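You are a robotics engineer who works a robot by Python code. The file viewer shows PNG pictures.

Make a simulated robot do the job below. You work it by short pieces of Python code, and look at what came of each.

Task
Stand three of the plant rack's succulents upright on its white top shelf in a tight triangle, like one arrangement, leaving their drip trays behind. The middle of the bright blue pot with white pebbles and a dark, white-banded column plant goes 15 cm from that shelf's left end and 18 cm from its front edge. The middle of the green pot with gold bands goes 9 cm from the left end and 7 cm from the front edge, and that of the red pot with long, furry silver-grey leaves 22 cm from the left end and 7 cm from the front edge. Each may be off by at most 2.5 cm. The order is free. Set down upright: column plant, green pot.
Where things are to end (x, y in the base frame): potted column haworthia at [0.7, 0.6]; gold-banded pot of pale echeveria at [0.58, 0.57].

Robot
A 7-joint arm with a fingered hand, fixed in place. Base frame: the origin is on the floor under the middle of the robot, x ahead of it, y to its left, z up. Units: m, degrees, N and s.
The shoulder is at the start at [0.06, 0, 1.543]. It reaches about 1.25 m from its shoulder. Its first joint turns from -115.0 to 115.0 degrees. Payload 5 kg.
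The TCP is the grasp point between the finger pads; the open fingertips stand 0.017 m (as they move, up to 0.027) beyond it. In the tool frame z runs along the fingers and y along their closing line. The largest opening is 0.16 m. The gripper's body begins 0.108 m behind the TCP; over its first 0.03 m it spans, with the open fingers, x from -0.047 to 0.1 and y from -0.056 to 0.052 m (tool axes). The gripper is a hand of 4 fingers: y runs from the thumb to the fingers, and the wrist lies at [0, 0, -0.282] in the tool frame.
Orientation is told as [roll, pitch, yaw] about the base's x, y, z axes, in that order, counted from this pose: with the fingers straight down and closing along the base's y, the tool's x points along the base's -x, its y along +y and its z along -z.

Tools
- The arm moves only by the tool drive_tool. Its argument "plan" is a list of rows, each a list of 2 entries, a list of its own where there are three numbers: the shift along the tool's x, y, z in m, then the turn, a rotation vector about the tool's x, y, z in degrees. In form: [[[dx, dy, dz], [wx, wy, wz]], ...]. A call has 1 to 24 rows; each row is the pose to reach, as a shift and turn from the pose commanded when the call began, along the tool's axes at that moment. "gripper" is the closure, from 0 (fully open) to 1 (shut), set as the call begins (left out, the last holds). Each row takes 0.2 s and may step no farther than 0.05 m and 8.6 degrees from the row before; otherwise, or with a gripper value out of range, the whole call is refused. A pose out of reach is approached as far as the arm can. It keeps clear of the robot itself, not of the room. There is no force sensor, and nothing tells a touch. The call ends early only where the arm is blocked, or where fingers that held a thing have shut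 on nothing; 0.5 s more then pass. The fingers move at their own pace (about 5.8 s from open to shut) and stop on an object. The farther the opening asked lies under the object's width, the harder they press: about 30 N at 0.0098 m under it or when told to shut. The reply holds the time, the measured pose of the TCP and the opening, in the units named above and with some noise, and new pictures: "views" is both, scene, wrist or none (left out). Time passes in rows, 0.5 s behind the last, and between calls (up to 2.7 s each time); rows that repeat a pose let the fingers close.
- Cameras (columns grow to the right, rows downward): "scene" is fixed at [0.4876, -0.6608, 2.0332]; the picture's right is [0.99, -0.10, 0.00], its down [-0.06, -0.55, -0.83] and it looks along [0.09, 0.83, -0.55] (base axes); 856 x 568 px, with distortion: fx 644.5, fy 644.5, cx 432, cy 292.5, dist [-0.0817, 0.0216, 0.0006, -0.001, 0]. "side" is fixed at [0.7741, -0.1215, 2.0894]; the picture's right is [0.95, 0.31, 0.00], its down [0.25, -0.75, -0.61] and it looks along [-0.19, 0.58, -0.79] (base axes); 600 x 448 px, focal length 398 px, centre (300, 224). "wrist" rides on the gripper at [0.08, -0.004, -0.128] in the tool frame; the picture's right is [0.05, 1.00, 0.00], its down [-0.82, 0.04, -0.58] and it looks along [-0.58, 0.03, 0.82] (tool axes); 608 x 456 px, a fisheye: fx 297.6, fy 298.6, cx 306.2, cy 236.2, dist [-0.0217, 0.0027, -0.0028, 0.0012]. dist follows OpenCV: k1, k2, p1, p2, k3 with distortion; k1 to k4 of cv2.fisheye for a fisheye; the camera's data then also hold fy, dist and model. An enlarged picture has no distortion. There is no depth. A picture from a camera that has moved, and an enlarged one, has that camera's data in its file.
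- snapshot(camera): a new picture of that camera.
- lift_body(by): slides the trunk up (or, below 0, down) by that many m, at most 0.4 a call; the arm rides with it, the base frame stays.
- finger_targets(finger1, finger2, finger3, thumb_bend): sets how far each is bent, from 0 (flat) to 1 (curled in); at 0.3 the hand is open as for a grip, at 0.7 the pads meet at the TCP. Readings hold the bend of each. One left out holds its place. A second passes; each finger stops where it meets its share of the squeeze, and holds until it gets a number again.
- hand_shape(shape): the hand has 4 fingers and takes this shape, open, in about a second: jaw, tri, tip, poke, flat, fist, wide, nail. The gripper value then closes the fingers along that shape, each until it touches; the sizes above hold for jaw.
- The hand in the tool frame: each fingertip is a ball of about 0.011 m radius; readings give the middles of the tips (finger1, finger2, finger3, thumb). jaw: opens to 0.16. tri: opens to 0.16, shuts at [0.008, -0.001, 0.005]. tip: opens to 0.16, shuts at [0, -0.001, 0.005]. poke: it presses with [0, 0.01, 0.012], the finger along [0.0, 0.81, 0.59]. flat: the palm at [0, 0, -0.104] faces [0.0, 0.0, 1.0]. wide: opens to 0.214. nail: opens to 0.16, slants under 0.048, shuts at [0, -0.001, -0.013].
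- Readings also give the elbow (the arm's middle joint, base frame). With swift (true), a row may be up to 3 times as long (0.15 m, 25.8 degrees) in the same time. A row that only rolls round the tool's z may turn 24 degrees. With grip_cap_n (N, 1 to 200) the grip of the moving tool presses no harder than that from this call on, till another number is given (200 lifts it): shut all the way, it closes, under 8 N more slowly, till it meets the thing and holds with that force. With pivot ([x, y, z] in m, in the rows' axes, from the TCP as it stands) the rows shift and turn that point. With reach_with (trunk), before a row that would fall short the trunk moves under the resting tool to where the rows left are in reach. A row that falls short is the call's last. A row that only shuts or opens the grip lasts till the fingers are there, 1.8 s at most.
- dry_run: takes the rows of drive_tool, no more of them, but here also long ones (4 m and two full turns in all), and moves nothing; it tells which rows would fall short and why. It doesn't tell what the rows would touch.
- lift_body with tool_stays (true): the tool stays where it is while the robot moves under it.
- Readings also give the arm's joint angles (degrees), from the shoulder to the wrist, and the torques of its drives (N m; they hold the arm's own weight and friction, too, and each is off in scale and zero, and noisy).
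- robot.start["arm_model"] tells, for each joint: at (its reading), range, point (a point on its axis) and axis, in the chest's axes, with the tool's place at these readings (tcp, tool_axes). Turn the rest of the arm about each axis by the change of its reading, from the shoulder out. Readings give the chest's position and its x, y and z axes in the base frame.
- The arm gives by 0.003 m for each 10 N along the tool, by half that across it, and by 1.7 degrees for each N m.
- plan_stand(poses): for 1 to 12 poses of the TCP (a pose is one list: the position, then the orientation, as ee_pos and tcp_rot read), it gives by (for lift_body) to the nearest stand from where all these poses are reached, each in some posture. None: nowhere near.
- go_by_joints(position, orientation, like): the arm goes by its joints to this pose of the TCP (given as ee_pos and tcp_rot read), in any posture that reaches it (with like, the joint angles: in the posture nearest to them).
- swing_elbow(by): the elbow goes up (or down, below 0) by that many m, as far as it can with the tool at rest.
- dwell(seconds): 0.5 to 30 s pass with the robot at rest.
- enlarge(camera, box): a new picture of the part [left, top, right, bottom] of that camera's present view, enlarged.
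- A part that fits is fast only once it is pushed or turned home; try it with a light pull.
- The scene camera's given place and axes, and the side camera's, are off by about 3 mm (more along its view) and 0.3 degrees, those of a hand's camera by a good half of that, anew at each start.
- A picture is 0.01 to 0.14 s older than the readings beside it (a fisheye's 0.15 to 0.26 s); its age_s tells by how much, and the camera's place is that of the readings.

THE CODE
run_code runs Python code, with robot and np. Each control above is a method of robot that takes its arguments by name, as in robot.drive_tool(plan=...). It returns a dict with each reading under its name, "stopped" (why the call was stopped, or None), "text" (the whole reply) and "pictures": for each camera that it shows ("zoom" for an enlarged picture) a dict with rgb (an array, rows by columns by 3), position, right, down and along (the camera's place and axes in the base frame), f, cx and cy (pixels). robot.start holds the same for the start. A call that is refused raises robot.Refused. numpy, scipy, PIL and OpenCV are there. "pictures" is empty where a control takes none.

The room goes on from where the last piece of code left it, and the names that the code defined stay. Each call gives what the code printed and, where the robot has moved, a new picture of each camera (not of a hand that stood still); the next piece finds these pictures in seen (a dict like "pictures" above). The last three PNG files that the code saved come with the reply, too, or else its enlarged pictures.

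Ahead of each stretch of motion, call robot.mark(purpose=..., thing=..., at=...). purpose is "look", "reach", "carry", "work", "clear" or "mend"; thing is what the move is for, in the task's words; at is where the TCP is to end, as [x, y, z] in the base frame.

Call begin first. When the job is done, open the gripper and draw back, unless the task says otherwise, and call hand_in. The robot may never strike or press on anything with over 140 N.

Request:
begin()

```text
The code runs in /workdir/runs/start0.
time_s: 0.0
ee_pos: [0.2352, 0.6403, 1.5946]
tcp_rot: [0.0, 0.0, 0.0]
gripper_width: 0.1599
shape: jaw
bend: [0.3, 0.3, 0.3, 0.3]
fingertips: [[0.0305, 0.0897, 0.007], [-0.0006, 0.0898, 0.0065], [-0.0293, 0.0898, 0.0068], [0.0, -0.0925, 0.003]]
joint angles: [-69.9, 20.6, 6.4, 89.7, -2.4, 69.9, -13.3]
joint torques: [-0.28, -25.34, 0.43, -19.53, -0.01, 0.05, 0.03]
elbow: [0.1297, 0.2048, 1.9938]
trunk travel left (down, up): [-0.898, 0.092]
chest position: [-0.0002, 0.0, 1.5418]
chest axes: [[1.0, 0.0, 0.0], [0.0, 1.0, -0.0003], [0.0, 0.0003, 1.0]]
at 0 s; pictures: scene, wrist, side
```

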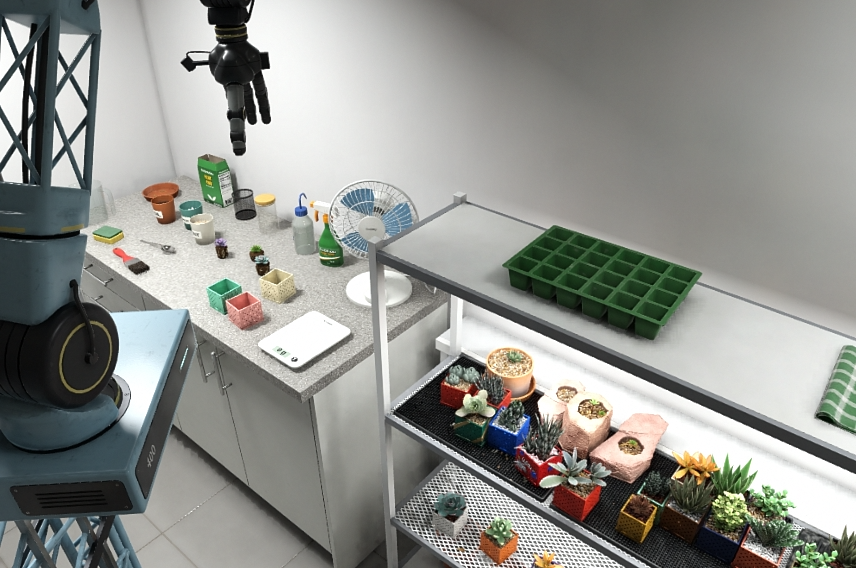

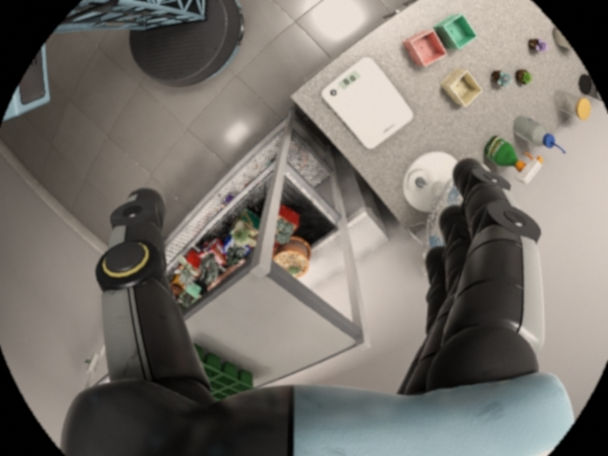

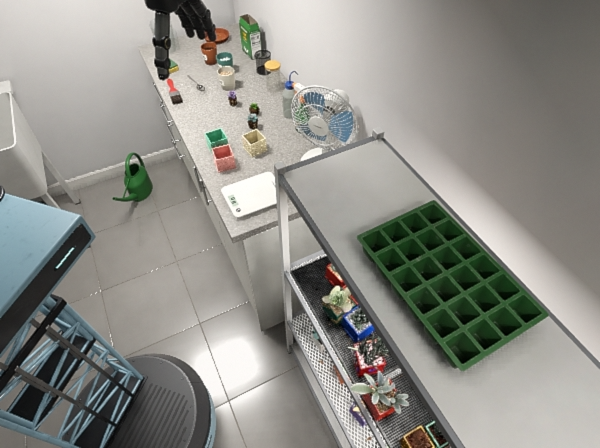

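```python
print(robot.start.keys())
print(robot.start['arm_model'])
for k,v in robot.start['pictures'].items():
    print(k,{a:b for a,b in v.items() if a!='rgb'})
z1=robot.enlarge(camera='scene',box=[420,330,640,540])
z2=robot.enlarge(camera='side',box=[290,250,450,440])
for z in (z1,z2):
    print({a:b for a,b in z['pictures']['zoom'].items() if a!='rgb'}, z['pictures']['zoom']['rgb'].shape)
```

```text
dict_keys(['stopped', 'text', 'time_s', 'ee_pos', 'tcp_rot', 'gripper_width', 'shape', 'bend', 'fingertips', 'joint angles', 'joint torques', 'elbow', 'trunk travel left (down, up)', 'chest position', 'chest axes', 'pictures', 'arm_model'])
{'at': [-69.89, 20.6, 6.37, 89.67, -2.39, 69.85, -13.27], 'range': [[-112.0, 112.0], [-18.0, 155.0], [-147.0, 147.0], [2.0, 147.0], [-164.0, 164.0], [-115.0, 115.0], [-172.0, 172.0]], 'point': [[0.06, -0.0005, -0.0999], [0.06, -0.0005, 0.0001], [0.0781, 0.0489, 0.1403], [0.1297, 0.2037, 0.4523], [0.1668, 0.3524, 0.4421], [0.2345, 0.6387, 0.3344], [0.2346, 0.6388, 0.2644]], 'axis': [[0.0, 0.0003, -1.0], [-0.939, 0.3439, 0.0001], [0.121, 0.3301, 0.9362], [-0.9689, 0.2442, 0.0391], [0.2164, 0.9137, -0.344], [-0.9731, 0.2304, 0.0], [0.0001, 0.0005, -1.0]], 'slides': [False, False, False, False, False, False, False], 'tcp': [0.2346, 0.6389, 0.0526], 'tool_axes': [[-1.0, 0.0009, -0.0001], [0.0009, 1.0, 0.0005], [0.0001, 0.0005, -1.0]]}
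scene {'position': array([ 0.4876, -0.6608,  2.0332]), 'right': array([ 0.9947, -0.1032,  0.    ]), 'down': array([-0.0571, -0.5507, -0.8327]), 'along': array([ 0.0859,  0.8283, -0.5537]), 'f': 644.5, 'cx': 432.0, 'cy': 292.5, 'fy': 644.5, 'dist': array([-0.0817,  0.0216,  0.0006, -0.001 ,  0.    ]), 'model': 'radial', 'age_s': 0.069}
wrist {'position': array([0.155 , 0.6352, 1.7238]), 'right': array([-0.0509,  0.9987, -0.0015]), 'down': array([0.8156, 0.0424, 0.5771]), 'along': array([ 0.5764,  0.0282, -0.8166]), 'f': 297.6, 'cx': 306.2, 'cy': 236.2, 'fy': 298.6, 'dist': array([-0.0217,  0.0027, -0.0028,  0.0012]), 'model': 'fisheye', 'age_s': 0.211}
side {'position': array([ 0.7741, -0.1215,  2.0894]), 'right': array([0.9506, 0.3104, 0.    ]), 'down': array([ 0.2464, -0.7544, -0.6085]), 'along': array([-0.1889,  0.5784, -0.7936]), 'f': 398.2, 'cx': 300.0, 'cy': 224.0, 'age_s': 0.09}
{'position': array([ 0.4876, -0.6608,  2.0332]), 'right': array([ 0.9947, -0.1032,  0.    ]), 'down': array([-0.0571, -0.5507, -0.8327]), 'along': array([ 0.0859,  0.8283, -0.5537]), 'f': 1704.7, 'cx': 162.9, 'cy': -99.3, 'age_s': 0.069} (569, 856, 3)
{'position': array([ 0.7741, -0.1215,  2.0894]), 'right': array([0.9506, 0.3104, 0.    ]), 'down': array([ 0.2464, -0.7544, -0.6085]), 'along': array([-0.1889,  0.5784, -0.7936]), 'f': 939.0, 'cx': 134.9, 'cy': -61.3, 'age_s': 0.09} (448, 600, 3)
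at 0 s; pictures: 002_zoom.png, 003_zoom.png
```

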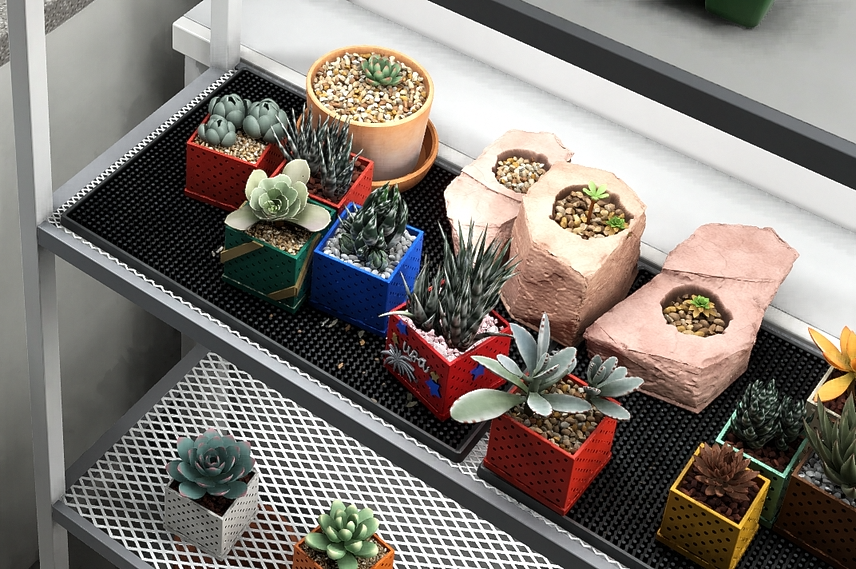

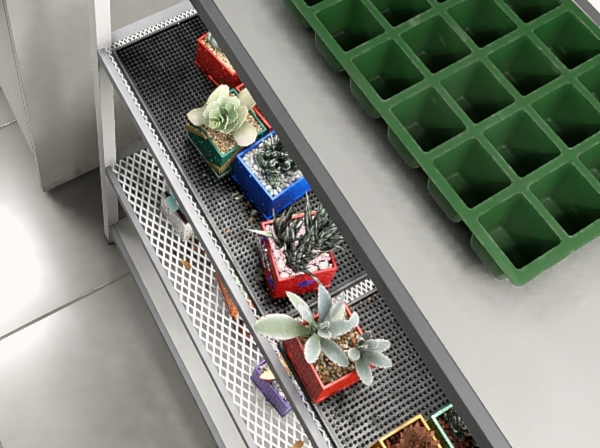

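```python
import cv2
from PIL import Image
from scipy.spatial.transform import Rotation as Rot
from scipy.optimize import least_squares
np.set_printoptions(precision=4,suppress=True,linewidth=150)
def ray(c,u,v):
    m=c.get('model')
    K=np.array([[c['f'],0,c['cx']],[0,c.get('fy',c['f']),c['cy']],[0,0,1.]])
    p=np.array([[[u,v]]],float)
    if m=='fisheye': q=cv2.fisheye.undistortPoints(p,K,np.array(c['dist'],float))[0,0]
    elif m=='radial': q=cv2.undistortPoints(p,K,np.array(c['dist'],float))[0,0]
    else: q=np.array([(u-c['cx'])/c['f'],(v-c['cy'])/c['f']])
    d=np.array(c['right'])*q[0]+np.array(c['down'])*q[1]+np.array(c['along'])
    return np.array(c['position']),d/np.linalg.norm(d)
def proj(c,P):
    P=np.atleast_2d(np.array(P,float))-np.array(c['position'])
    X=np.stack([P@np.array(c['right']),P@np.array(c['down']),P@np.array(c['along'])],1)
    m=c.get('model')
    K=np.array([[c['f'],0,c['cx']],[0,c.get('fy',c['f']),c['cy']],[0,0,1.]])
    if m=='fisheye':
        r=np.hypot(X[:,0],X[:,1]); th=np.arctan2(r,X[:,2]); k=c['dist']
        td=th*(1+k[0]*th**2+k[1]*th**4+k[2]*th**6+k[3]*th**8)
        return np.stack([K[0,0]*td*X[:,0]/r+K[0,2],K[1,1]*td*X[:,1]/r+K[1,2]],1)
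    d=np.array(c['dist'],float) if m=='radial' else np.zeros(5)
    return cv2.projectPoints(X,np.zeros(3),np.zeros(3),K,d)[0][:,0]
def tri(*obs):
    A=np.zeros((3,3));b=np.zeros(3);rs=[]
    for c,u,v in obs:
        o,d=ray(c,u,v);M=np.eye(3)-np.outer(d,d);A+=M;b+=M@o;rs.append((o,M))
    P=np.linalg.solve(A,b)
    return P,[round(float(np.linalg.norm(M@(P-o))),4) for o,M in rs]
def onz(c,u,v,z):
    o,d=ray(c,u,v);return o+d*(z-o[2])/d[2]
S0=robot.start['pictures']
def Z(cam,box): return robot.enlarge(camera=cam,box=box)['pictures']['zoom']
Z1=z1['pictures']['zoom'];Z2=z2['pictures']['zoom']
A1=Z('scene',[435,372,565,462]); A2=Z('scene',[515,435,645,525]); A3=Z('side',[305,275,405,350])
```

```text
at 0 s; pictures: 004_zoom.png, 005_zoom.png, 006_zoom.png
```

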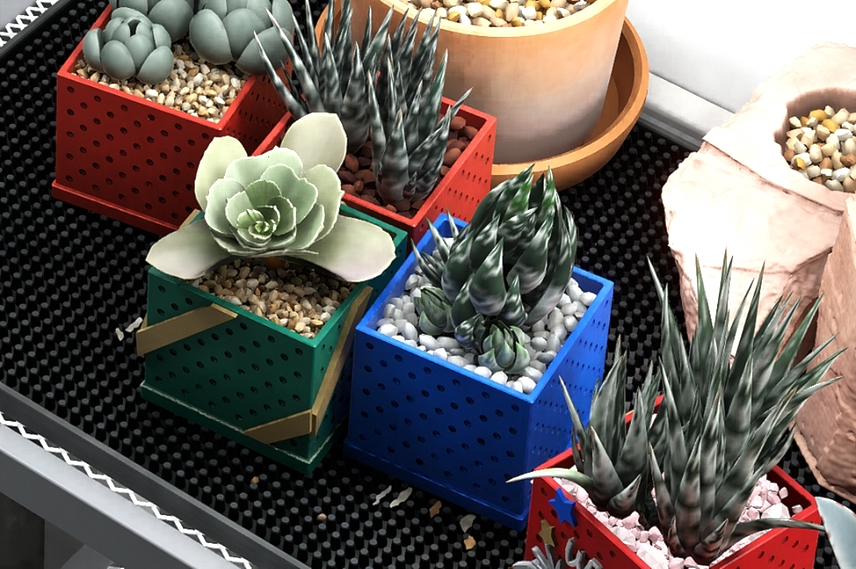

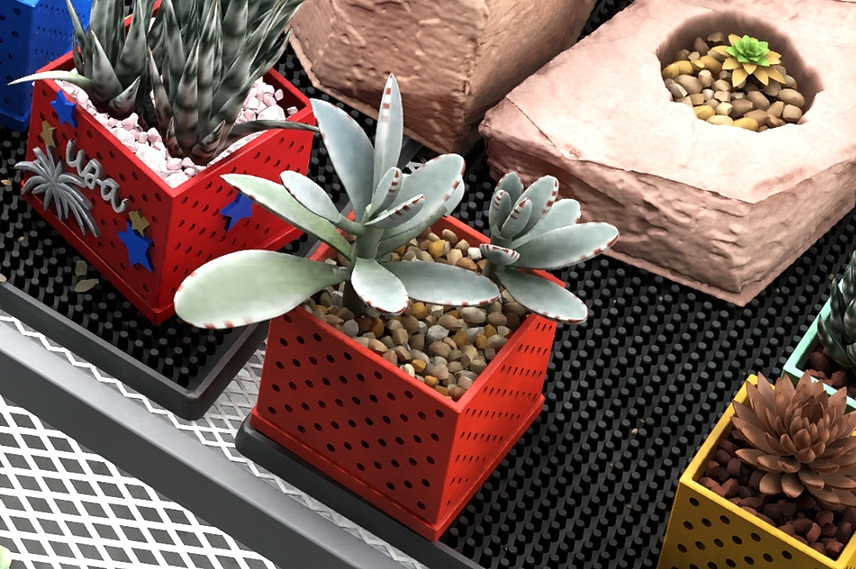

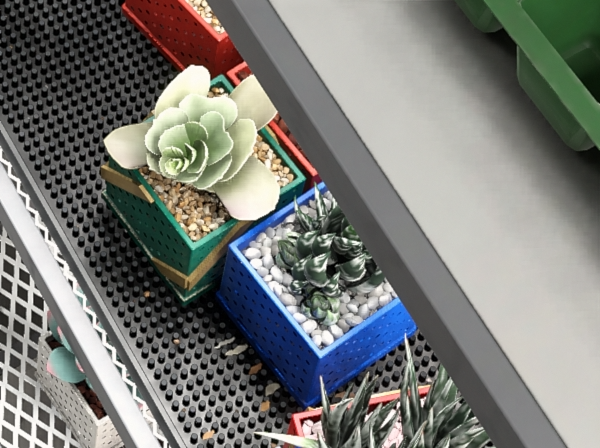

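```python
A4=Z('side',[330,355,430,430]); B1=Z('scene',[350,180,530,300]); B2=Z('side',[260,110,400,215])
```

```text
at 0 s; pictures: 007_zoom.png, 008_zoom.png, 009_zoom.png
```

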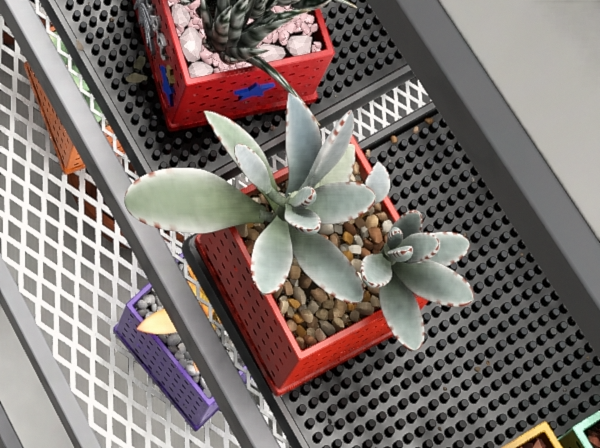

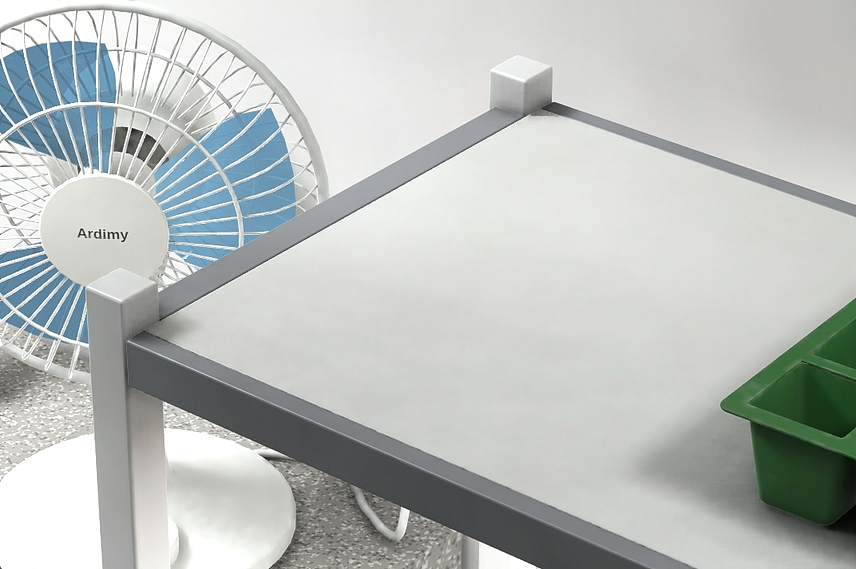

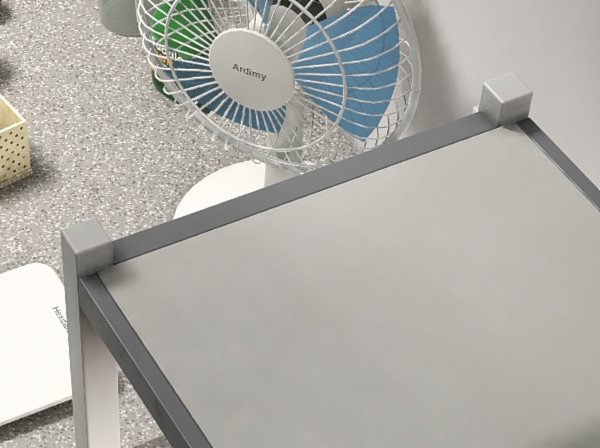

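```python
def T(n,*o):
    P,e=tri(*o);print(n,P,e);return P
T('post FL',(B1,87,287),(B2,62,229));T('post FR',(B1,121,303),(B2,77,251));T('post BR',(B1,157,285),(B2,112,241));T('post BL',(B1,122,268),(B2,97,220))
T('bpost FL',(B1,491,69),(B2,484,82));T('bpost FR',(B1,523,81),(B2,502,101));T('bpost BR',(B1,552,67),(B2,532,92));T('bpost BL',(B1,519,55),(B2,513,72))
T('shelf inner corner',(B1,146,331),(B2,98,273))
T('rail outer top',(B1,127,341),(B2,81,278))
T('blue FL',(A1,356,327),(A3,228,246));T('blue FR',(A1,531,401),(A3,320,356));T('blue BL',(A1,443,213),(A3,323,183))
T('blue base FL',(A1,345,448),(A3,216,296));T('blue base FR',(A1,520,527),(A3,309,408))
T('green FR',(A1,315,346),(A3,191,248));T('green BR',(A1,407,233),(A3,304,178));T('green base FR',(A1,309,473),(A3,184,306));T('green base FL',(A1,140,392),(A3,103,196))
T('red FR',(A2,459,409),(A4,301,356));T('red base FR',(A2,436,541),(A4,279,396));T('red base FL',(A2,251,422),(A4,195,243))
T('usa FR',(A2,172,194),(A4,186,82));T('usa BR',(A2,314,104),(A4,333,52));T('usa base FR',(A2,157,324),(A4,170,130))
T('usa FL',(A1,535,470),(A3,292,414))
```

```text
post FL [0.4734 0.5854 1.3494] [0.003, 0.003]
post FR [0.4885 0.5714 1.348 ] [0.0032, 0.0032]
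post BR [0.5058 0.5865 1.3479] [0.003, 0.003]
post BL [0.4907 0.6    1.3498] [0.0021, 0.0021]
bpost FL [0.6925 0.8119 1.3441] [0.0027, 0.0027]
bpost FR [0.7078 0.798  1.3428] [0.0027, 0.0027]
bpost BR [0.7253 0.8124 1.3435] [0.0028, 0.0028]
bpost BL [0.7094 0.8273 1.3446] [0.0031, 0.0031]
shelf inner corner [0.4998 0.5749 1.3299] [0.0025, 0.0025]
rail outer top [0.4907 0.5687 1.3286] [0.0025, 0.0025]
blue FL [0.7374 0.4267 0.9176] [0.0002, 0.0002]
blue FR [0.797  0.384  0.9153] [0.0, 0.0]
blue BL [0.7777 0.4688 0.9339] [0.0012, 0.0012]
blue base FL [0.7364 0.4273 0.8509] [0.0002, 0.0002]
blue base FR [0.7986 0.3841 0.8458] [0.0008, 0.0008]
green FR [0.7197 0.4196 0.9169] [0.0008, 0.0008]
green BR [0.7669 0.4787 0.9145] [0.0006, 0.0006]
green base FR [0.7208 0.4172 0.8492] [0.0001, 0.0001]
green base FL [0.6604 0.4659 0.85  ] [0.0, 0.0]
red FR [0.9035 0.1813 0.9171] [0.0007, 0.0007]
red base FR [0.9042 0.1786 0.8483] [0.0012, 0.0012]
red base FL [0.851  0.2328 0.8515] [0.001, 0.001]
usa FR [0.8272 0.2847 0.9177] [0.0001, 0.0001]
usa BR [0.8917 0.3219 0.9168] [0.0009, 0.0009]
usa base FR [0.8278 0.2828 0.8482] [0.0003, 0.0003]
usa FL [0.7906 0.3493 0.9161] [0.0002, 0.0002]
at 0 s; pictures: none, as the robot has not moved
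```

```python
H1=Z('scene',[110,0,350,160]); H2=Z('side',[120,0,240,90]); W1=Z('wrist',[150,160,370,325])
```

```text
at 0 s; pictures: 010_zoom.png, 011_zoom.png, 012_zoom.png
```

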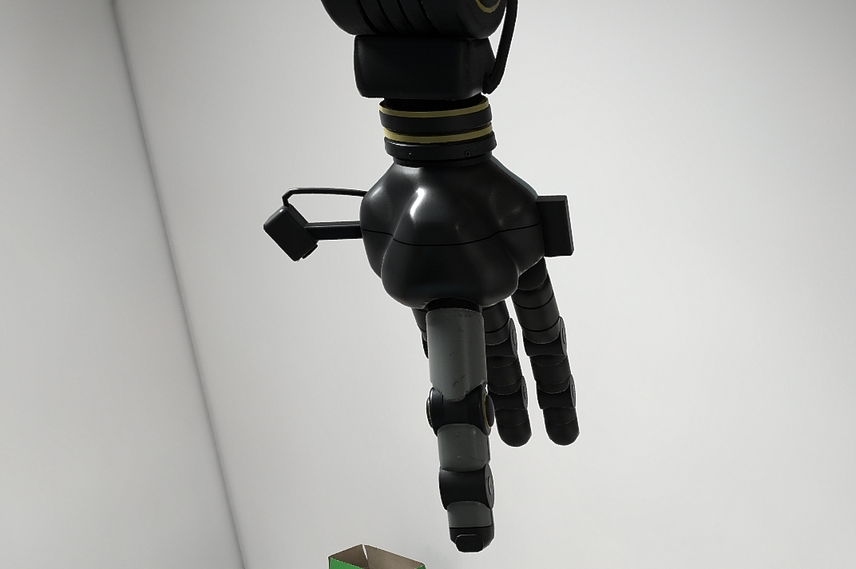

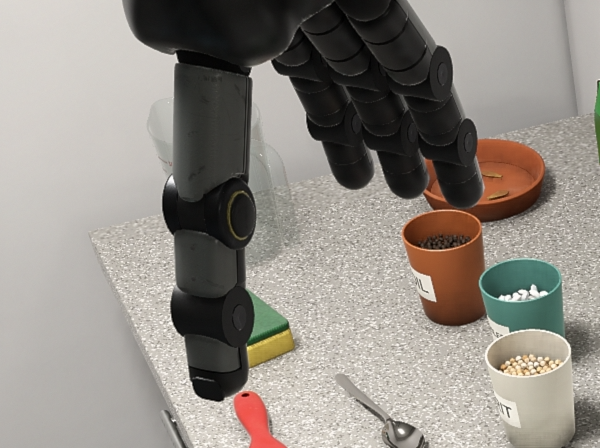

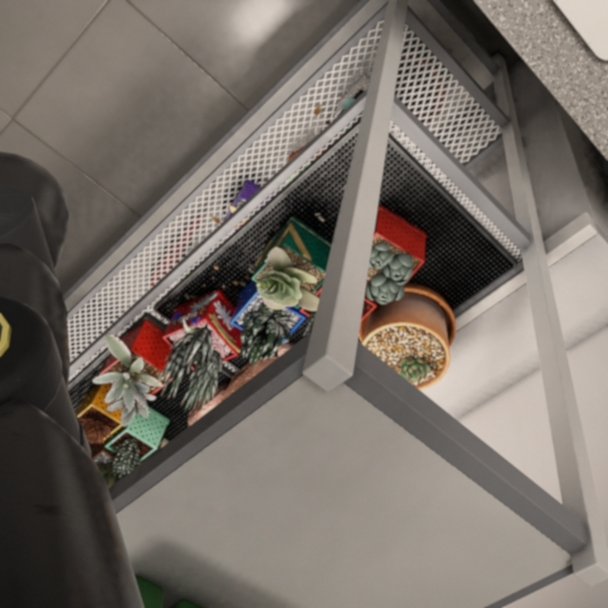

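```python
# small bundle adjustment of the camera mounts
obs={
'postFL':[('s',B1,87,287),('d',B2,62,229),('w',W1,327,355)],
'postFR':[('s',B1,121,303),('d',B2,77,251),('w',W1,303,373)],
'postBR':[('s',B1,157,285),('d',B2,112,241),('w',W1,327,392)],
'postBL':[('s',B1,122,268),('d',B2,97,220),('w',W1,352,374)],
'bFL':[('s',B1,491,69),('d',B2,484,82)],
'bFR':[('s',B1,523,81),('d',B2,502,101),('w',W1,572,573)],
'bBR':[('s',B1,552,67),('d',B2,532,92)],
'bBL':[('s',B1,519,55),('d',B2,513,72)],
'blueFL':[('s',A1,356,327),('d',A3,228,246)],
'blueFR':[('s',A1,531,401),('d',A3,320,356),('w',W1,231,321)],
'blueBaseFL':[('s',A1,345,448),('d',A3,216,296)],
'greenFR':[('s',A1,315,346),('d',A3,191,248)],
'greenBR':[('s',A1,407,233),('d',A3,304,178)],
'greenBaseFR':[('s',A1,309,473),('d',A3,184,306)],
'greenBaseFL':[('s',A1,140,392),('d',A3,103,196),('w',W1,292,216)],
'redFR':[('s',A2,459,409),('d',A4,301,356)],
'redBaseFR':[('s',A2,436,541),('d',A4,279,396)],
'usaFR':[('s',A2,172,194),('d',A4,186,82)],
'usaBR':[('s',A2,314,104),('d',A4,333,52)],
}
def adj(c,p):
    c=dict(c);R=Rot.from_rotvec(p[3:6]).as_matrix()
    c['position']=np.array(c['position'])+p[:3]
    for k in('right','down','along'):c[k]=R@np.array(c[k])
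    return c
names=list(obs);idx={'s':0,'d':1,'w':2}
x0=np.concatenate([np.zeros(18)]+[tri(*[(c,u,v) for _,c,u,v in obs[n]])[0] for n in names])
def res(x):
    r=[]
    for i,n in enumerate(names):
        P=x[18+3*i:21+3*i]
        for k,c,u,v in obs[n]:
            r+=list((proj(adj(c,x[6*idx[k]:6*idx[k]+6]),P)[0]-[u,v])/1.5)
    for j,s in enumerate((1,1,.6)):
        r+=list(x[6*j:6*j+3]/(.003*s))+list(x[6*j+3:6*j+6]/(np.radians(.25)*s))
    return np.array(r)
sol=least_squares(res,x0);print(sol.cost,sol.x[:18].reshape(3,6))
for i,n in enumerate(names):print(n,sol.x[18+3*i:21+3*i])
ps,pd,pw=sol.x[:18].reshape(3,6)
```

```text
8.298080068276052 [[-0.001  -0.0014  0.003   0.0026 -0.0014  0.0007]
 [-0.      0.0009 -0.0047 -0.0006  0.0025  0.0003]
 [ 0.0004  0.0002  0.0006 -0.0006 -0.0016  0.0005]]
postFL [0.4746 0.5748 1.3593]
postFR [0.49   0.5584 1.3598]
postBR [0.507  0.5736 1.3596]
postBL [0.4913 0.5906 1.3589]
bFL [0.6904 0.7885 1.3604]
bFR [0.7053 0.7724 1.3606]
bBR [0.7225 0.7879 1.3605]
bBL [0.707  0.8028 1.3613]
blueFL [0.7348 0.4163 0.936 ]
blueFR [0.7935 0.3745 0.9332]
blueBaseFL [0.7337 0.4169 0.8702]
greenFR [0.7175 0.4094 0.9348]
greenBR [0.7637 0.4665 0.9342]
greenBaseFR [0.7183 0.4072 0.8683]
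greenBaseFL [0.6588 0.4556 0.8685]
redFR [0.899  0.1757 0.9332]
redBaseFR [0.8995 0.173  0.8654]
usaFR [0.8235 0.2771 0.9347]
usaBR [0.8866 0.313  0.9354]
at 0 s; pictures: none, as the robot has not moved
```

```python
C1=Z('scene',[190,260,400,405]); C2=Z('side',[170,120,335,245]); C3=Z('wrist',[285,5,490,160])
```

```text
at 0 s; pictures: 013_zoom.png, 014_zoom.png, 015_zoom.png
```

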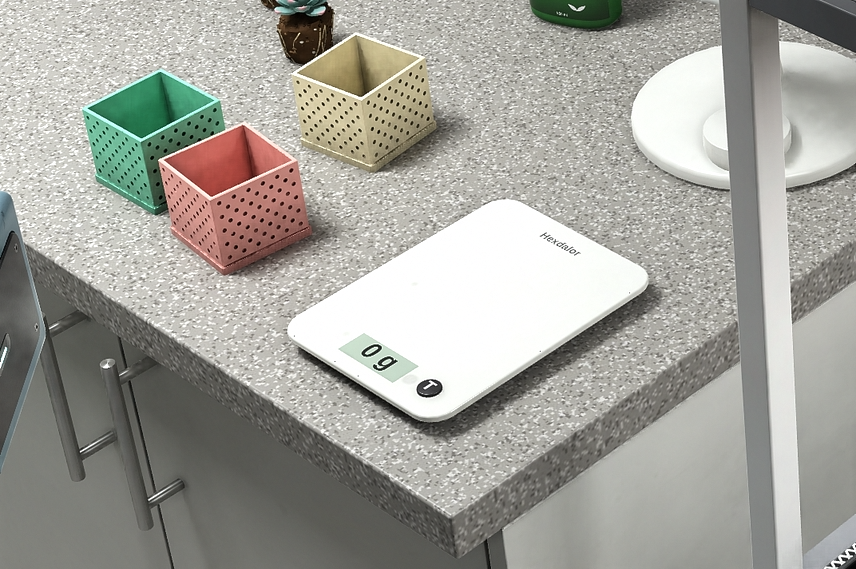

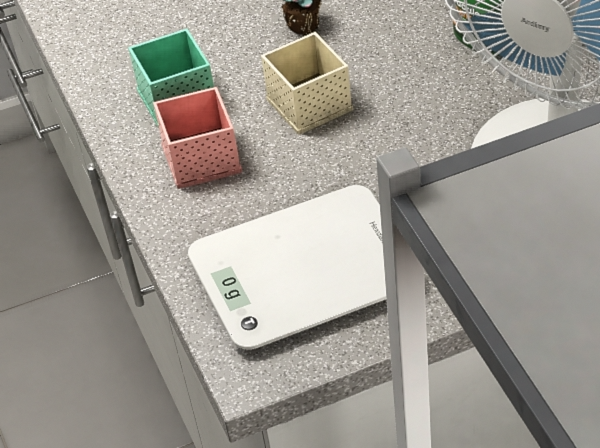

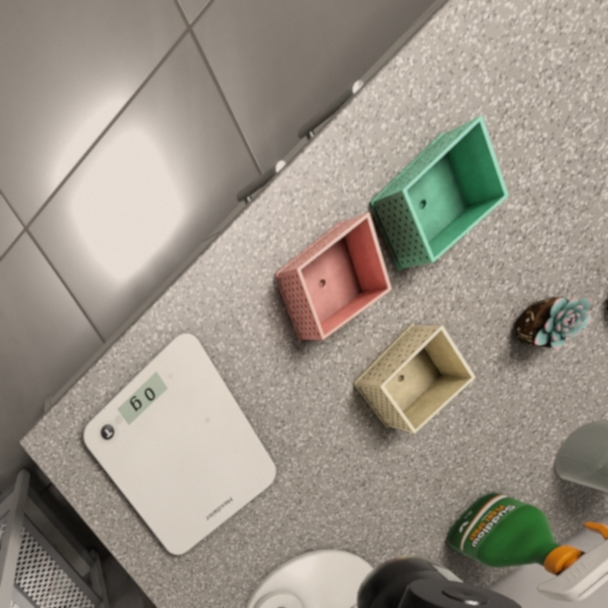

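```python
F1=Z('scene',[120,420,345,568]); F2=Z('side',[70,190,340,440]); F3=Z('wrist',[120,20,320,200])
```

```text
at 0 s; pictures: 016_zoom.png, 017_zoom.png, 018_zoom.png
```

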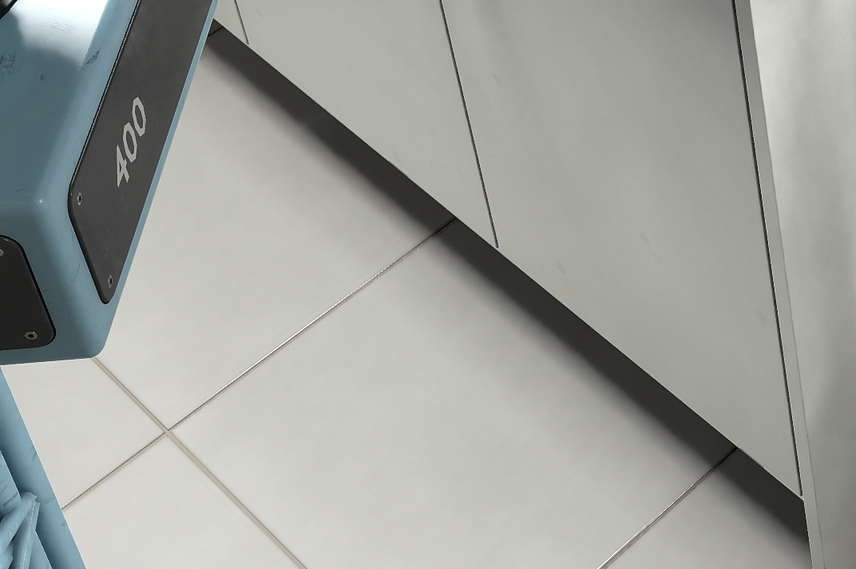

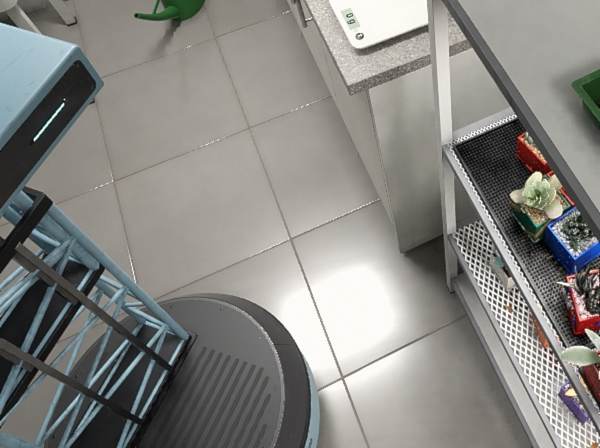

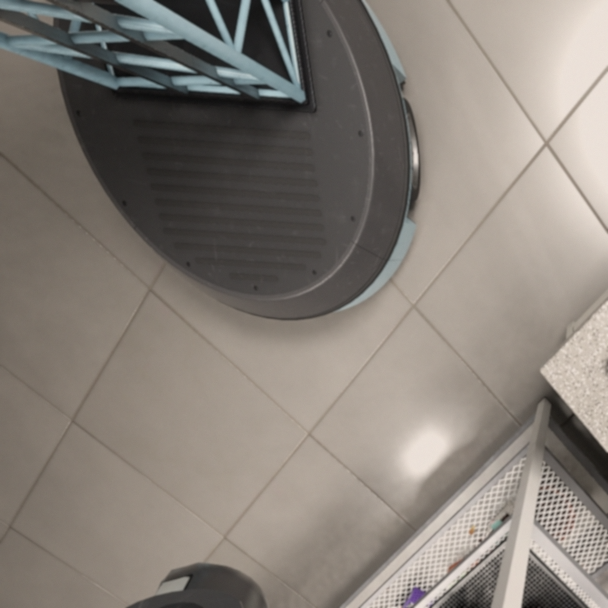

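```python
print(onz(F1,167,431,0),[onz(F2,*p,0) for p in [(216,38),(249,128),(290,239),(342,378)]],[onz(F3,*p,0) for p in [(547,143),(414,305),(309,433)]],onz(C3,189,27,0),onz(C3,25,229,0))
obs.update({
'T':[('s',C1,430,386),('d',C2,249,323),('w',C3,107.5,431.5)],
'pk1':[('s',C1,158,161),('d',C2,153,103),('w',C3,368,214)],
'pk2':[('s',C1,211,200),('d',C2,169,145),('w',C3,298,269)],
'pk3':[('s',C1,299,162),('d',C2,234,129),('w',C3,391,288)],
'pk4':[('s',C1,243,124),('d',C2,217,87)],
'gn1':[('s',C1,82,108),('d',C2,130,47),('w',C3,482,116)],
'gn2':[('s',C1,141,141),('d',C2,151,84),('w',C3,406,188)],
'gn3':[('s',C1,221,100),('d',C2,210,65),('w',C3,433,262)],
'gn4':[('s',C1,161,69),('d',C2,188,29),('w',C3,508,196)],
'bg1':[('s',C1,291,74),('d',C2,262,56),('w',C3,442,326)],
'bg2':[('s',C1,361,99),('d',C2,295,90),('w',C3,380,385)],
'bg3':[('s',C1,426,57),('d',C2,348,66),('w',C3,414,432)],
'bg4':[('s',C1,357,33),('d',C2,315,32),('w',C3,474,378)],
})
obs['pk3']=[('s',C1,299,162),('d',C2,234,129),('w',C3,322,339)]
obs['pk4']=[('s',C1,243,124),('d',C2,217,87),('w',C3,391,288)]
for n in list(obs)[-13:]: print(n,tri(*[(c,u,v) for _,c,u,v in obs[n]]))
```

```text
[-0.3561  0.8831  0.    ] [array([-0.671 ,  1.2067,  0.    ]), array([-0.3564,  0.8885,  0.    ]), array([-0.0379,  0.5675,  0.    ]), array([0.2828, 0.2466, 0.    ])] [array([-0.0369,  0.5648,  0.    ]), array([0.281 , 0.2437, 0.    ]), array([ 0.5998, -0.0782,  0.    ])] [-0.3566  0.8834  0.    ] [-0.0353  0.5621  0.    ]
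T (array([0.2565, 0.7121, 0.9278]), [0.0021, 0.0027, 0.0016])
pk1 (array([0.0431, 0.9454, 0.9742]), [0.0029, 0.0035, 0.0008])
pk2 (array([0.0895, 0.889 , 0.9738]), [0.0026, 0.0029, 0.0009])
pk3 (array([0.1477, 0.935 , 0.9728]), [0.003, 0.0039, 0.0017])
pk4 (array([0.0994, 0.9939, 0.9719]), [0.0029, 0.0044, 0.0017])
gn1 (array([-0.0279,  1.0268,  0.9732]), [0.0024, 0.0035, 0.0015])
gn2 (array([0.0239, 0.9771, 0.9716]), [0.0028, 0.0031, 0.0017])
gn3 (array([0.0769, 1.0274, 0.9732]), [0.0029, 0.0033, 0.0011])
gn4 (array([0.0236, 1.0795, 0.9726]), [0.0024, 0.0034, 0.0012])
bg1 (array([0.1281, 1.0615, 0.9726]), [0.0025, 0.0034, 0.0011])
bg2 (array([0.1872, 1.0165, 0.9734]), [0.0019, 0.004, 0.0024])
bg3 (array([0.232 , 1.0752, 0.9732]), [0.0027, 0.0038, 0.0015])
bg4 (array([0.1735, 1.1191, 0.9739]), [0.0036, 0.0045, 0.0011])
at 0 s; pictures: none, as the robot has not moved
```

```python
obs.update({'f1':[('s',F1,167,431),('d',F2,249,128),('w',C3,189,27)],'f2':[('d',F2,290,239),('w',F3,547,143),('w',C3,25,229)],'f3':[('d',F2,342,378),('w',F3,414,305)]})
names=list(obs)
x0=np.concatenate([np.zeros(18)]+[tri(*[(c,u,v) for _,c,u,v in obs[n]])[0] for n in names])
def res2(x):
    r=list(res(x));P={n:x[18+3*i:21+3*i] for i,n in enumerate(names)}
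    r+=[P[n][2]/.001 for n in('f1','f2','f3')]
    for g in (['postFL','postFR','postBR','postBL','bFL','bFR','bBR','bBL'],['blueFL','blueFR','greenFR','greenBR','redFR','usaFR','usaBR'],[n for n in names if n[:2] in('pk','gn','bg')]):
        zz=np.array([P[n][2] for n in g]);r+=list((zz-zz.mean())/.0007)
    return np.array(r)
sol=least_squares(res2,x0,loss='soft_l1');print(sol.cost,sol.x[:18].reshape(3,6))
PT={n:sol.x[18+3*i:21+3*i] for i,n in enumerate(names)}
cov=np.linalg.inv(sol.jac.T@sol.jac)
for i,n in enumerate(names):print(n,PT[n],np.sqrt(np.diag(cov))[18+3*i:21+3*i])
ps,pd,pw=sol.x[:18].reshape(3,6)
```

```text
14.852140639097566 [[-0.0007 -0.0013  0.0054 -0.0001 -0.0012  0.0009]
 [-0.0004 -0.0002 -0.0058 -0.0001  0.0016 -0.0002]
 [ 0.0004  0.0005 -0.0002  0.0003  0.0002  0.0012]]
postFL [0.4746 0.5754 1.3571] [0.002  0.0021 0.0021]
postFR [0.49   0.5592 1.3573] [0.002  0.0021 0.0021]
postBR [0.507  0.5744 1.3572] [0.002  0.0021 0.0021]
postBL [0.4912 0.5914 1.357 ] [0.002  0.0022 0.0021]
bFL [0.6909 0.7908 1.3571] [0.0022 0.003  0.0022]
bFR [0.7058 0.7742 1.3574] [0.0023 0.0026 0.0022]
bBR [0.7231 0.7903 1.3571] [0.0022 0.0031 0.0022]
bBL [0.7076 0.8065 1.3572] [0.0023 0.0031 0.0022]
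blueFL [0.7357 0.4186 0.9298] [0.0024 0.0028 0.003 ]
blueFR [0.7943 0.375  0.9295] [0.0024 0.0027 0.0029]
blueBaseFL [0.7347 0.4186 0.8645] [0.0025 0.0032 0.0036]
greenFR [0.7183 0.4109 0.9297] [0.0024 0.0028 0.003 ]
greenBR [0.7646 0.4677 0.9296] [0.0024 0.003  0.003 ]
greenBaseFR [0.7191 0.4088 0.8626] [0.0025 0.0032 0.0037]
greenBaseFL [0.6593 0.457  0.8633] [0.0025 0.0028 0.0029]
redFR [0.9002 0.1757 0.9296] [0.0026 0.0026 0.003 ]
redBaseFR [0.9009 0.1734 0.8607] [0.0027 0.0029 0.0038]
usaFR [0.8247 0.2782 0.9298] [0.0025 0.0027 0.003 ]
usaBR [0.8882 0.3146 0.9298] [0.0025 0.0028 0.003 ]
T [0.2564 0.7115 0.9294] [0.0025 0.003  0.003 ]
pk1 [0.0428 0.9445 0.9749] [0.0027 0.003  0.0026]
pk2 [0.0893 0.8883 0.9749] [0.0026 0.0029 0.0026]
pk3 [0.1475 0.9334 0.9747] [0.0026 0.003  0.0026]
pk4 [0.0993 0.9912 0.9747] [0.0026 0.0031 0.0026]
gn1 [-0.0281  1.025   0.9748] [0.0027 0.0032 0.0026]
gn2 [0.024  0.9748 0.9746] [0.0027 0.0031 0.0026]
gn3 [0.0767 1.026  0.9748] [0.0027 0.0032 0.0026]
gn4 [0.0235 1.0772 0.9748] [0.0027 0.0033 0.0026]
bg1 [0.1278 1.0592 0.9748] [0.0027 0.0033 0.0026]
bg2 [0.1866 1.0152 0.9749] [0.0027 0.0033 0.0026]
bg3 [0.2316 1.0737 0.9749] [0.0027 0.0033 0.0026]
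bg4 [0.1731 1.1177 0.9749] [0.0027 0.0034 0.0026]
f1 [-0.3572  0.884   0.    ] [0.0043 0.0044 0.001 ]
f2 [-0.0364  0.5646  0.    ] [0.0043 0.0045 0.001 ]
f3 [0.2811 0.2452 0.    ] [0.0045 0.0046 0.001 ]
at 0 s; pictures: none, as the robot has not moved
```

```python
O=np.array([0.4746,0.5754,0]);ea=np.array([1,-1,0])/2**.5;eb=np.array([1,1,0])/2**.5;ez=np.array([0,0,1.])
RK=np.stack([ea,eb,ez],1)
def rk(P): return (np.array(P)-O)@RK
def bs(p): return O+np.array(p)@RK.T
def cs(c):return adj(c,ps)
def cd(c):return adj(c,pd)
def cw(c):return adj(c,pw)
def ortho(c,z,s0,s1,d0,d1,ppm=2000,grid=0.02):
    ss=np.arange(s0,s1,1/ppm);dd=np.arange(d1,d0,-1/ppm)
    Sg,Dg=np.meshgrid(ss,dd);P=bs(np.stack([Sg.ravel(),Dg.ravel(),np.full(Sg.size,z)],1))
    uv=proj(c,P).reshape(*Sg.shape,2).astype(np.float32)
    im=cv2.remap(np.ascontiguousarray(c['rgb']),uv[...,0],uv[...,1],cv2.INTER_LINEAR)
    ov=im.copy()
    for s in np.arange(np.ceil(s0/grid)*grid,s1,grid):
        x=int(round((s-s0)*ppm));cv2.line(ov,(x,0),(x,im.shape[0]),(255,255,0),1);cv2.putText(im,'%d'%round(s*100),(x+2,12),0,.4,(255,0,255));cv2.putText(ov,'%d'%round(s*100),(x+2,12),0,.4,(255,0,255))
    for d in np.arange(np.ceil(d0/grid)*grid,d1,grid):
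        y=int(round((d1-d)*ppm));cv2.line(ov,(0,y),(im.shape[1],y),(255,255,0),1);cv2.putText(im,'%d'%round(d*100),(2,y-2),0,.4,(255,0,255));cv2.putText(ov,'%d'%round(d*100),(2,y-2),0,.4,(255,0,255))
    return cv2.addWeighted(im,.75,ov,.25,0)
ZR=0.9297
Image.fromarray(ortho(cs(Z1),ZR,0.08,0.7,-0.04,0.32)).save('o1.png')
Image.fromarray(ortho(cd(Z2),ZR,0.08,0.7,-0.04,0.32)).save('o2.png')
def R1(c,u,v,z=ZR):return rk(onz(c,u,v,z))
print('blue',[R1(cs(A1),*p) for p in[(356,327),(531,401),(613,282),(443,213)]])
print('green',[R1(cs(A1),*p) for p in[(147,268),(315,346),(407,233)]],R1(cd(A3),222,75))
print('red behind',[R1(cs(A1),*p) for p in[(413,229),(496,118),(291,113)]])
print('red left',[R1(cs(A1),*p) for p in[(57,74),(219,130)]])
print('usa',R1(cs(A1),535,470),[R1(cs(A2),*p) for p in[(172,194),(314,104)]])
print('red',[R1(cs(A2),*p) for p in[(459,409),(566,283)]],[R1(cd(A4),*p) for p in[(301,356),(356,138),(427,300)]])
def T2(n,*o):
    P,e=tri(*o);print(n,rk(P),e);return rk(P)
L={}
L['g_left']=T2('green leaf FL',(cs(A1),146,260),(cd(A3),104,141))
L['g_right']=T2('green leaf R',(cs(A1),394,256),(cd(A3),273,211))
L['g_bl']=T2('green leaf L',(cs(A1),218,137),(cd(A3),192,65))
L['g_c']=T2('green centre',(cs(A1),256,222),(cd(A3),174,160))
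L['r1']=T2('red big leaf',(cs(A2),175,303),(cd(A4),125,201))
L['r2']=T2('red leaf2',(cs(A2),221,176),(cd(A4),205,111))
L['r3']=T2('red leaf3',(cs(A2),311,99),(cd(A4),290,94))
L['r4']=T2('red leaf4',(cs(A2),392,73),(cd(A4),351,111))
L['r5']=T2('red leaf5',(cs(A2),462,157),(cd(A4),375,196))
L['r6']=T2('red leaf6',(cs(A2),499,294),(cd(A4),360,300))
L['r7']=T2('red leaf7',(cs(A2),402,310),(cd(A4),264,292))
L['r8']=T2('red leaf8',(cs(A2),618,233),(cd(A4),472,299))
L['r9']=T2('red leaf9',(cs(A2),586,318),(cd(A4),416,349))
L['r10']=T2('red leaf10',(cs(A2),578,203),(cd(A4),469,242))
T2('usa leaf left',(cs(A1),506,481),(cd(A3),254,433))
T2('usa leaf up',(cs(A1),560,378),(cd(A3),321,376))
T2('usa leaf up2',(cs(A1),648,256),(cd(A3),406,335))
for n,a,b in[('trayFL',(503,264),(358,237)),('trayBL',(553,225),(437,199)),('trayFR',(660,325),(461,368))]:T2(n,(cs(S0['scene']),*a),(cd(S0['side']),*b))
T2('shelf inner corner',(cs(B1),146,331),(cd(B2),98,273));T2('rail outer top',(cs(B1),127,341),(cd(B2),81,278))
```

```text
blue [array([0.2952, 0.0741, 0.9297]), array([0.3679, 0.0841, 0.9297]), array([0.3586, 0.1568, 0.9297]), array([0.2862, 0.147 , 0.9297])]
green [array([0.2141, 0.0488, 0.9297]), array([0.2889, 0.0561, 0.9297]), array([0.2815, 0.1287, 0.9297])] [0.2084 0.1215 0.9297]
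red behind [array([0.2821, 0.132 , 0.9297]), array([0.2721, 0.2065, 0.9297]), array([0.2057, 0.1563, 0.9297])]
red left [array([0.1172, 0.1146, 0.9297]), array([0.189 , 0.1296, 0.9297])]
usa [0.3877 0.0561 0.9297] [array([0.4579, 0.0377, 0.9297]), array([0.4764, 0.1083, 0.9297])]
red [array([0.5838, 0.0182, 0.9297]), array([0.5875, 0.0911, 0.9297])] [array([0.5833, 0.0182, 0.9297]), array([0.5159, 0.0946, 0.9297]), array([0.5896, 0.0822, 0.9297])]
green leaf FL [0.2192 0.0414 0.9425] [0.0002, 0.0002]
green leaf R [0.2959 0.0979 0.949 ] [0.0006, 0.0006]
green leaf L [0.2087 0.1004 0.9583] [0.0004, 0.0004]
green centre [0.2569 0.06   0.9714] [0.0004, 0.0004]
red big leaf [ 0.4944 -0.0232  0.9544] [0.0011, 0.0011]
red leaf2 [0.4798 0.0287 0.9628] [0.0, 0.0]
red leaf3 [0.4951 0.0608 0.9853] [0.0002, 0.0002]
red leaf4 [0.5166 0.0762 1.0004] [0.0001, 0.0001]
red leaf5 [0.5497 0.069  0.9871] [0.0001, 0.0001]
red leaf6 [0.5794 0.0467 0.9591] [0.0002, 0.0002]
red leaf7 [0.5603 0.0072 0.9737] [0.0012, 0.0012]
red leaf8 [0.6024 0.0872 0.9704] [0.0001, 0.0001]
red leaf9 [0.6069 0.0574 0.9577] [0.0003, 0.0003]
red leaf10 [0.5806 0.1062 0.9531] [0.0001, 0.0001]
usa leaf left [0.3917 0.0289 0.9492] [0.0005, 0.0005]
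usa leaf up [0.3879 0.0673 0.9682] [0.0001, 0.0001]
usa leaf up2 [0.4012 0.0995 1.0127] [0.0005, 0.0005]
trayFL [0.3171 0.0517 1.3931] [0.0015, 0.0015]
trayBL [0.2982 0.282  1.3783] [0.0029, 0.0029]
trayFR [0.6322 0.066  1.3856] [0.0002, 0.0002]
shelf inner corner [0.0263 0.0107 1.3383] [0.0003, 0.0003]
rail outer top [0.0241 0.0002 1.3369] [0.0003, 0.0003]
at 0 s; pictures: o1.png, o2.png
```

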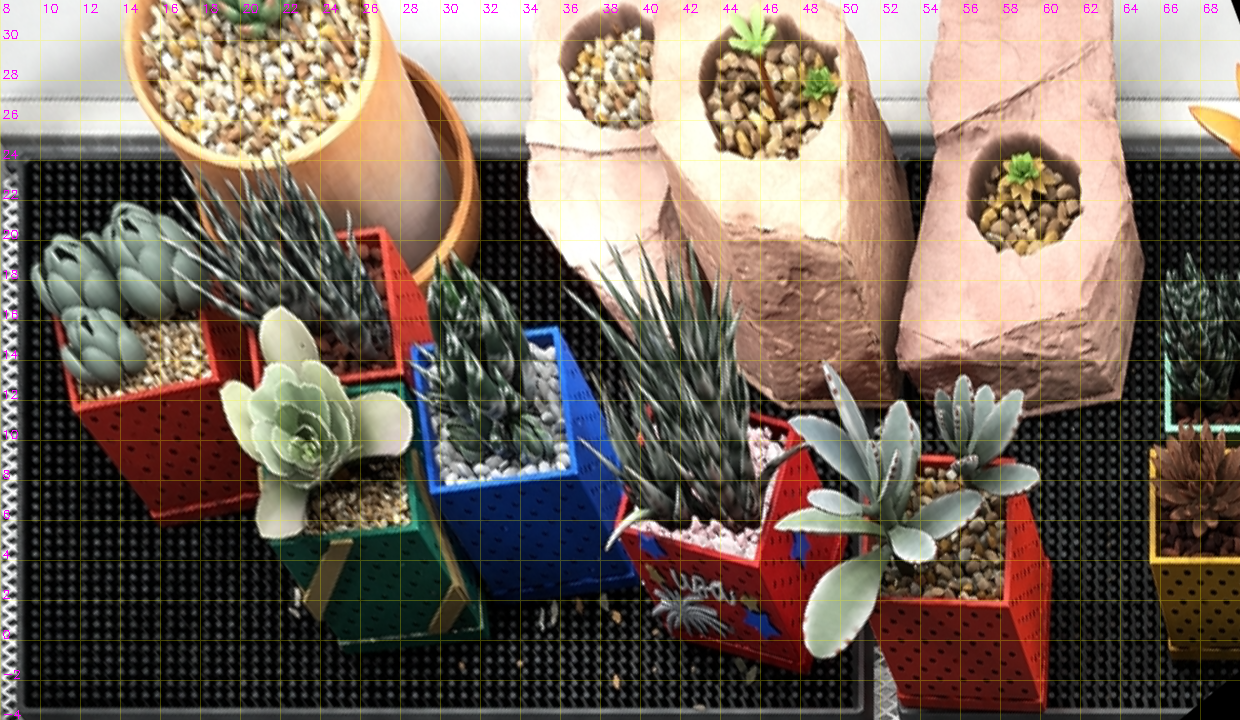

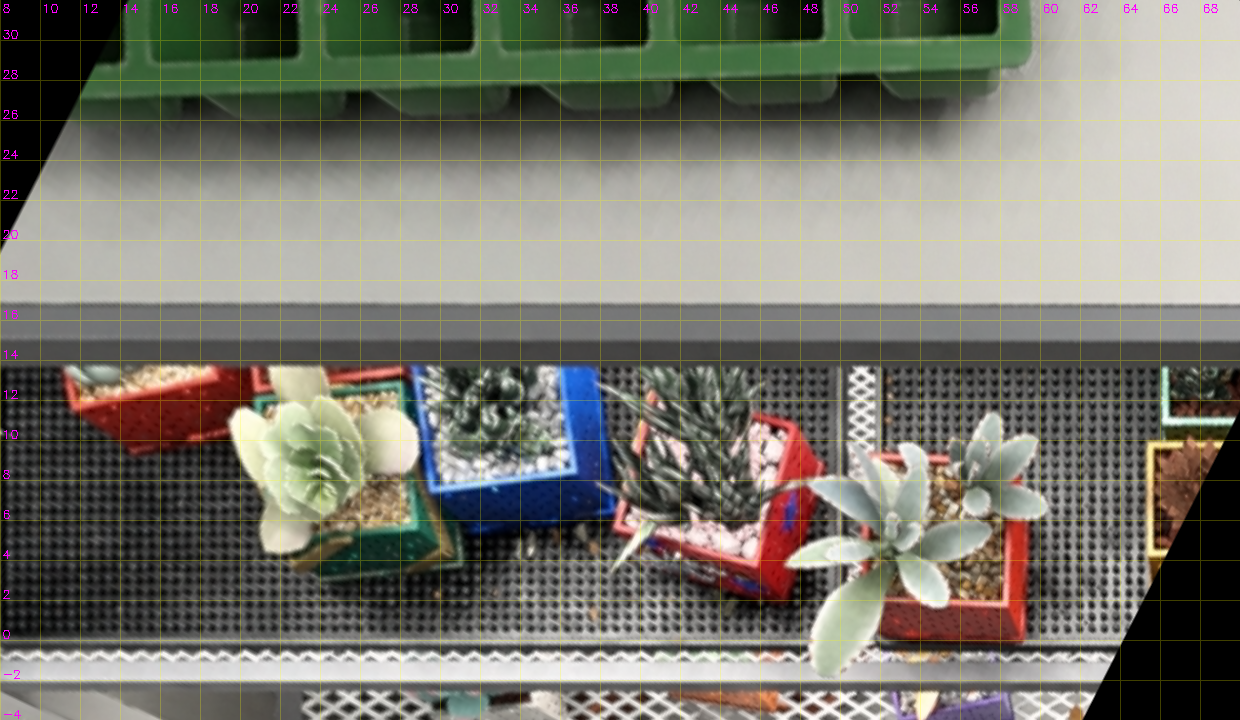

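```python
W2=Z('wrist',[170,200,275,290]); A5=Z('scene',[470,385,580,458]); A6=Z('side',[330,298,400,350])
```

```text
at 0 s; pictures: 019_zoom.png, 020_zoom.png, 021_zoom.png
```

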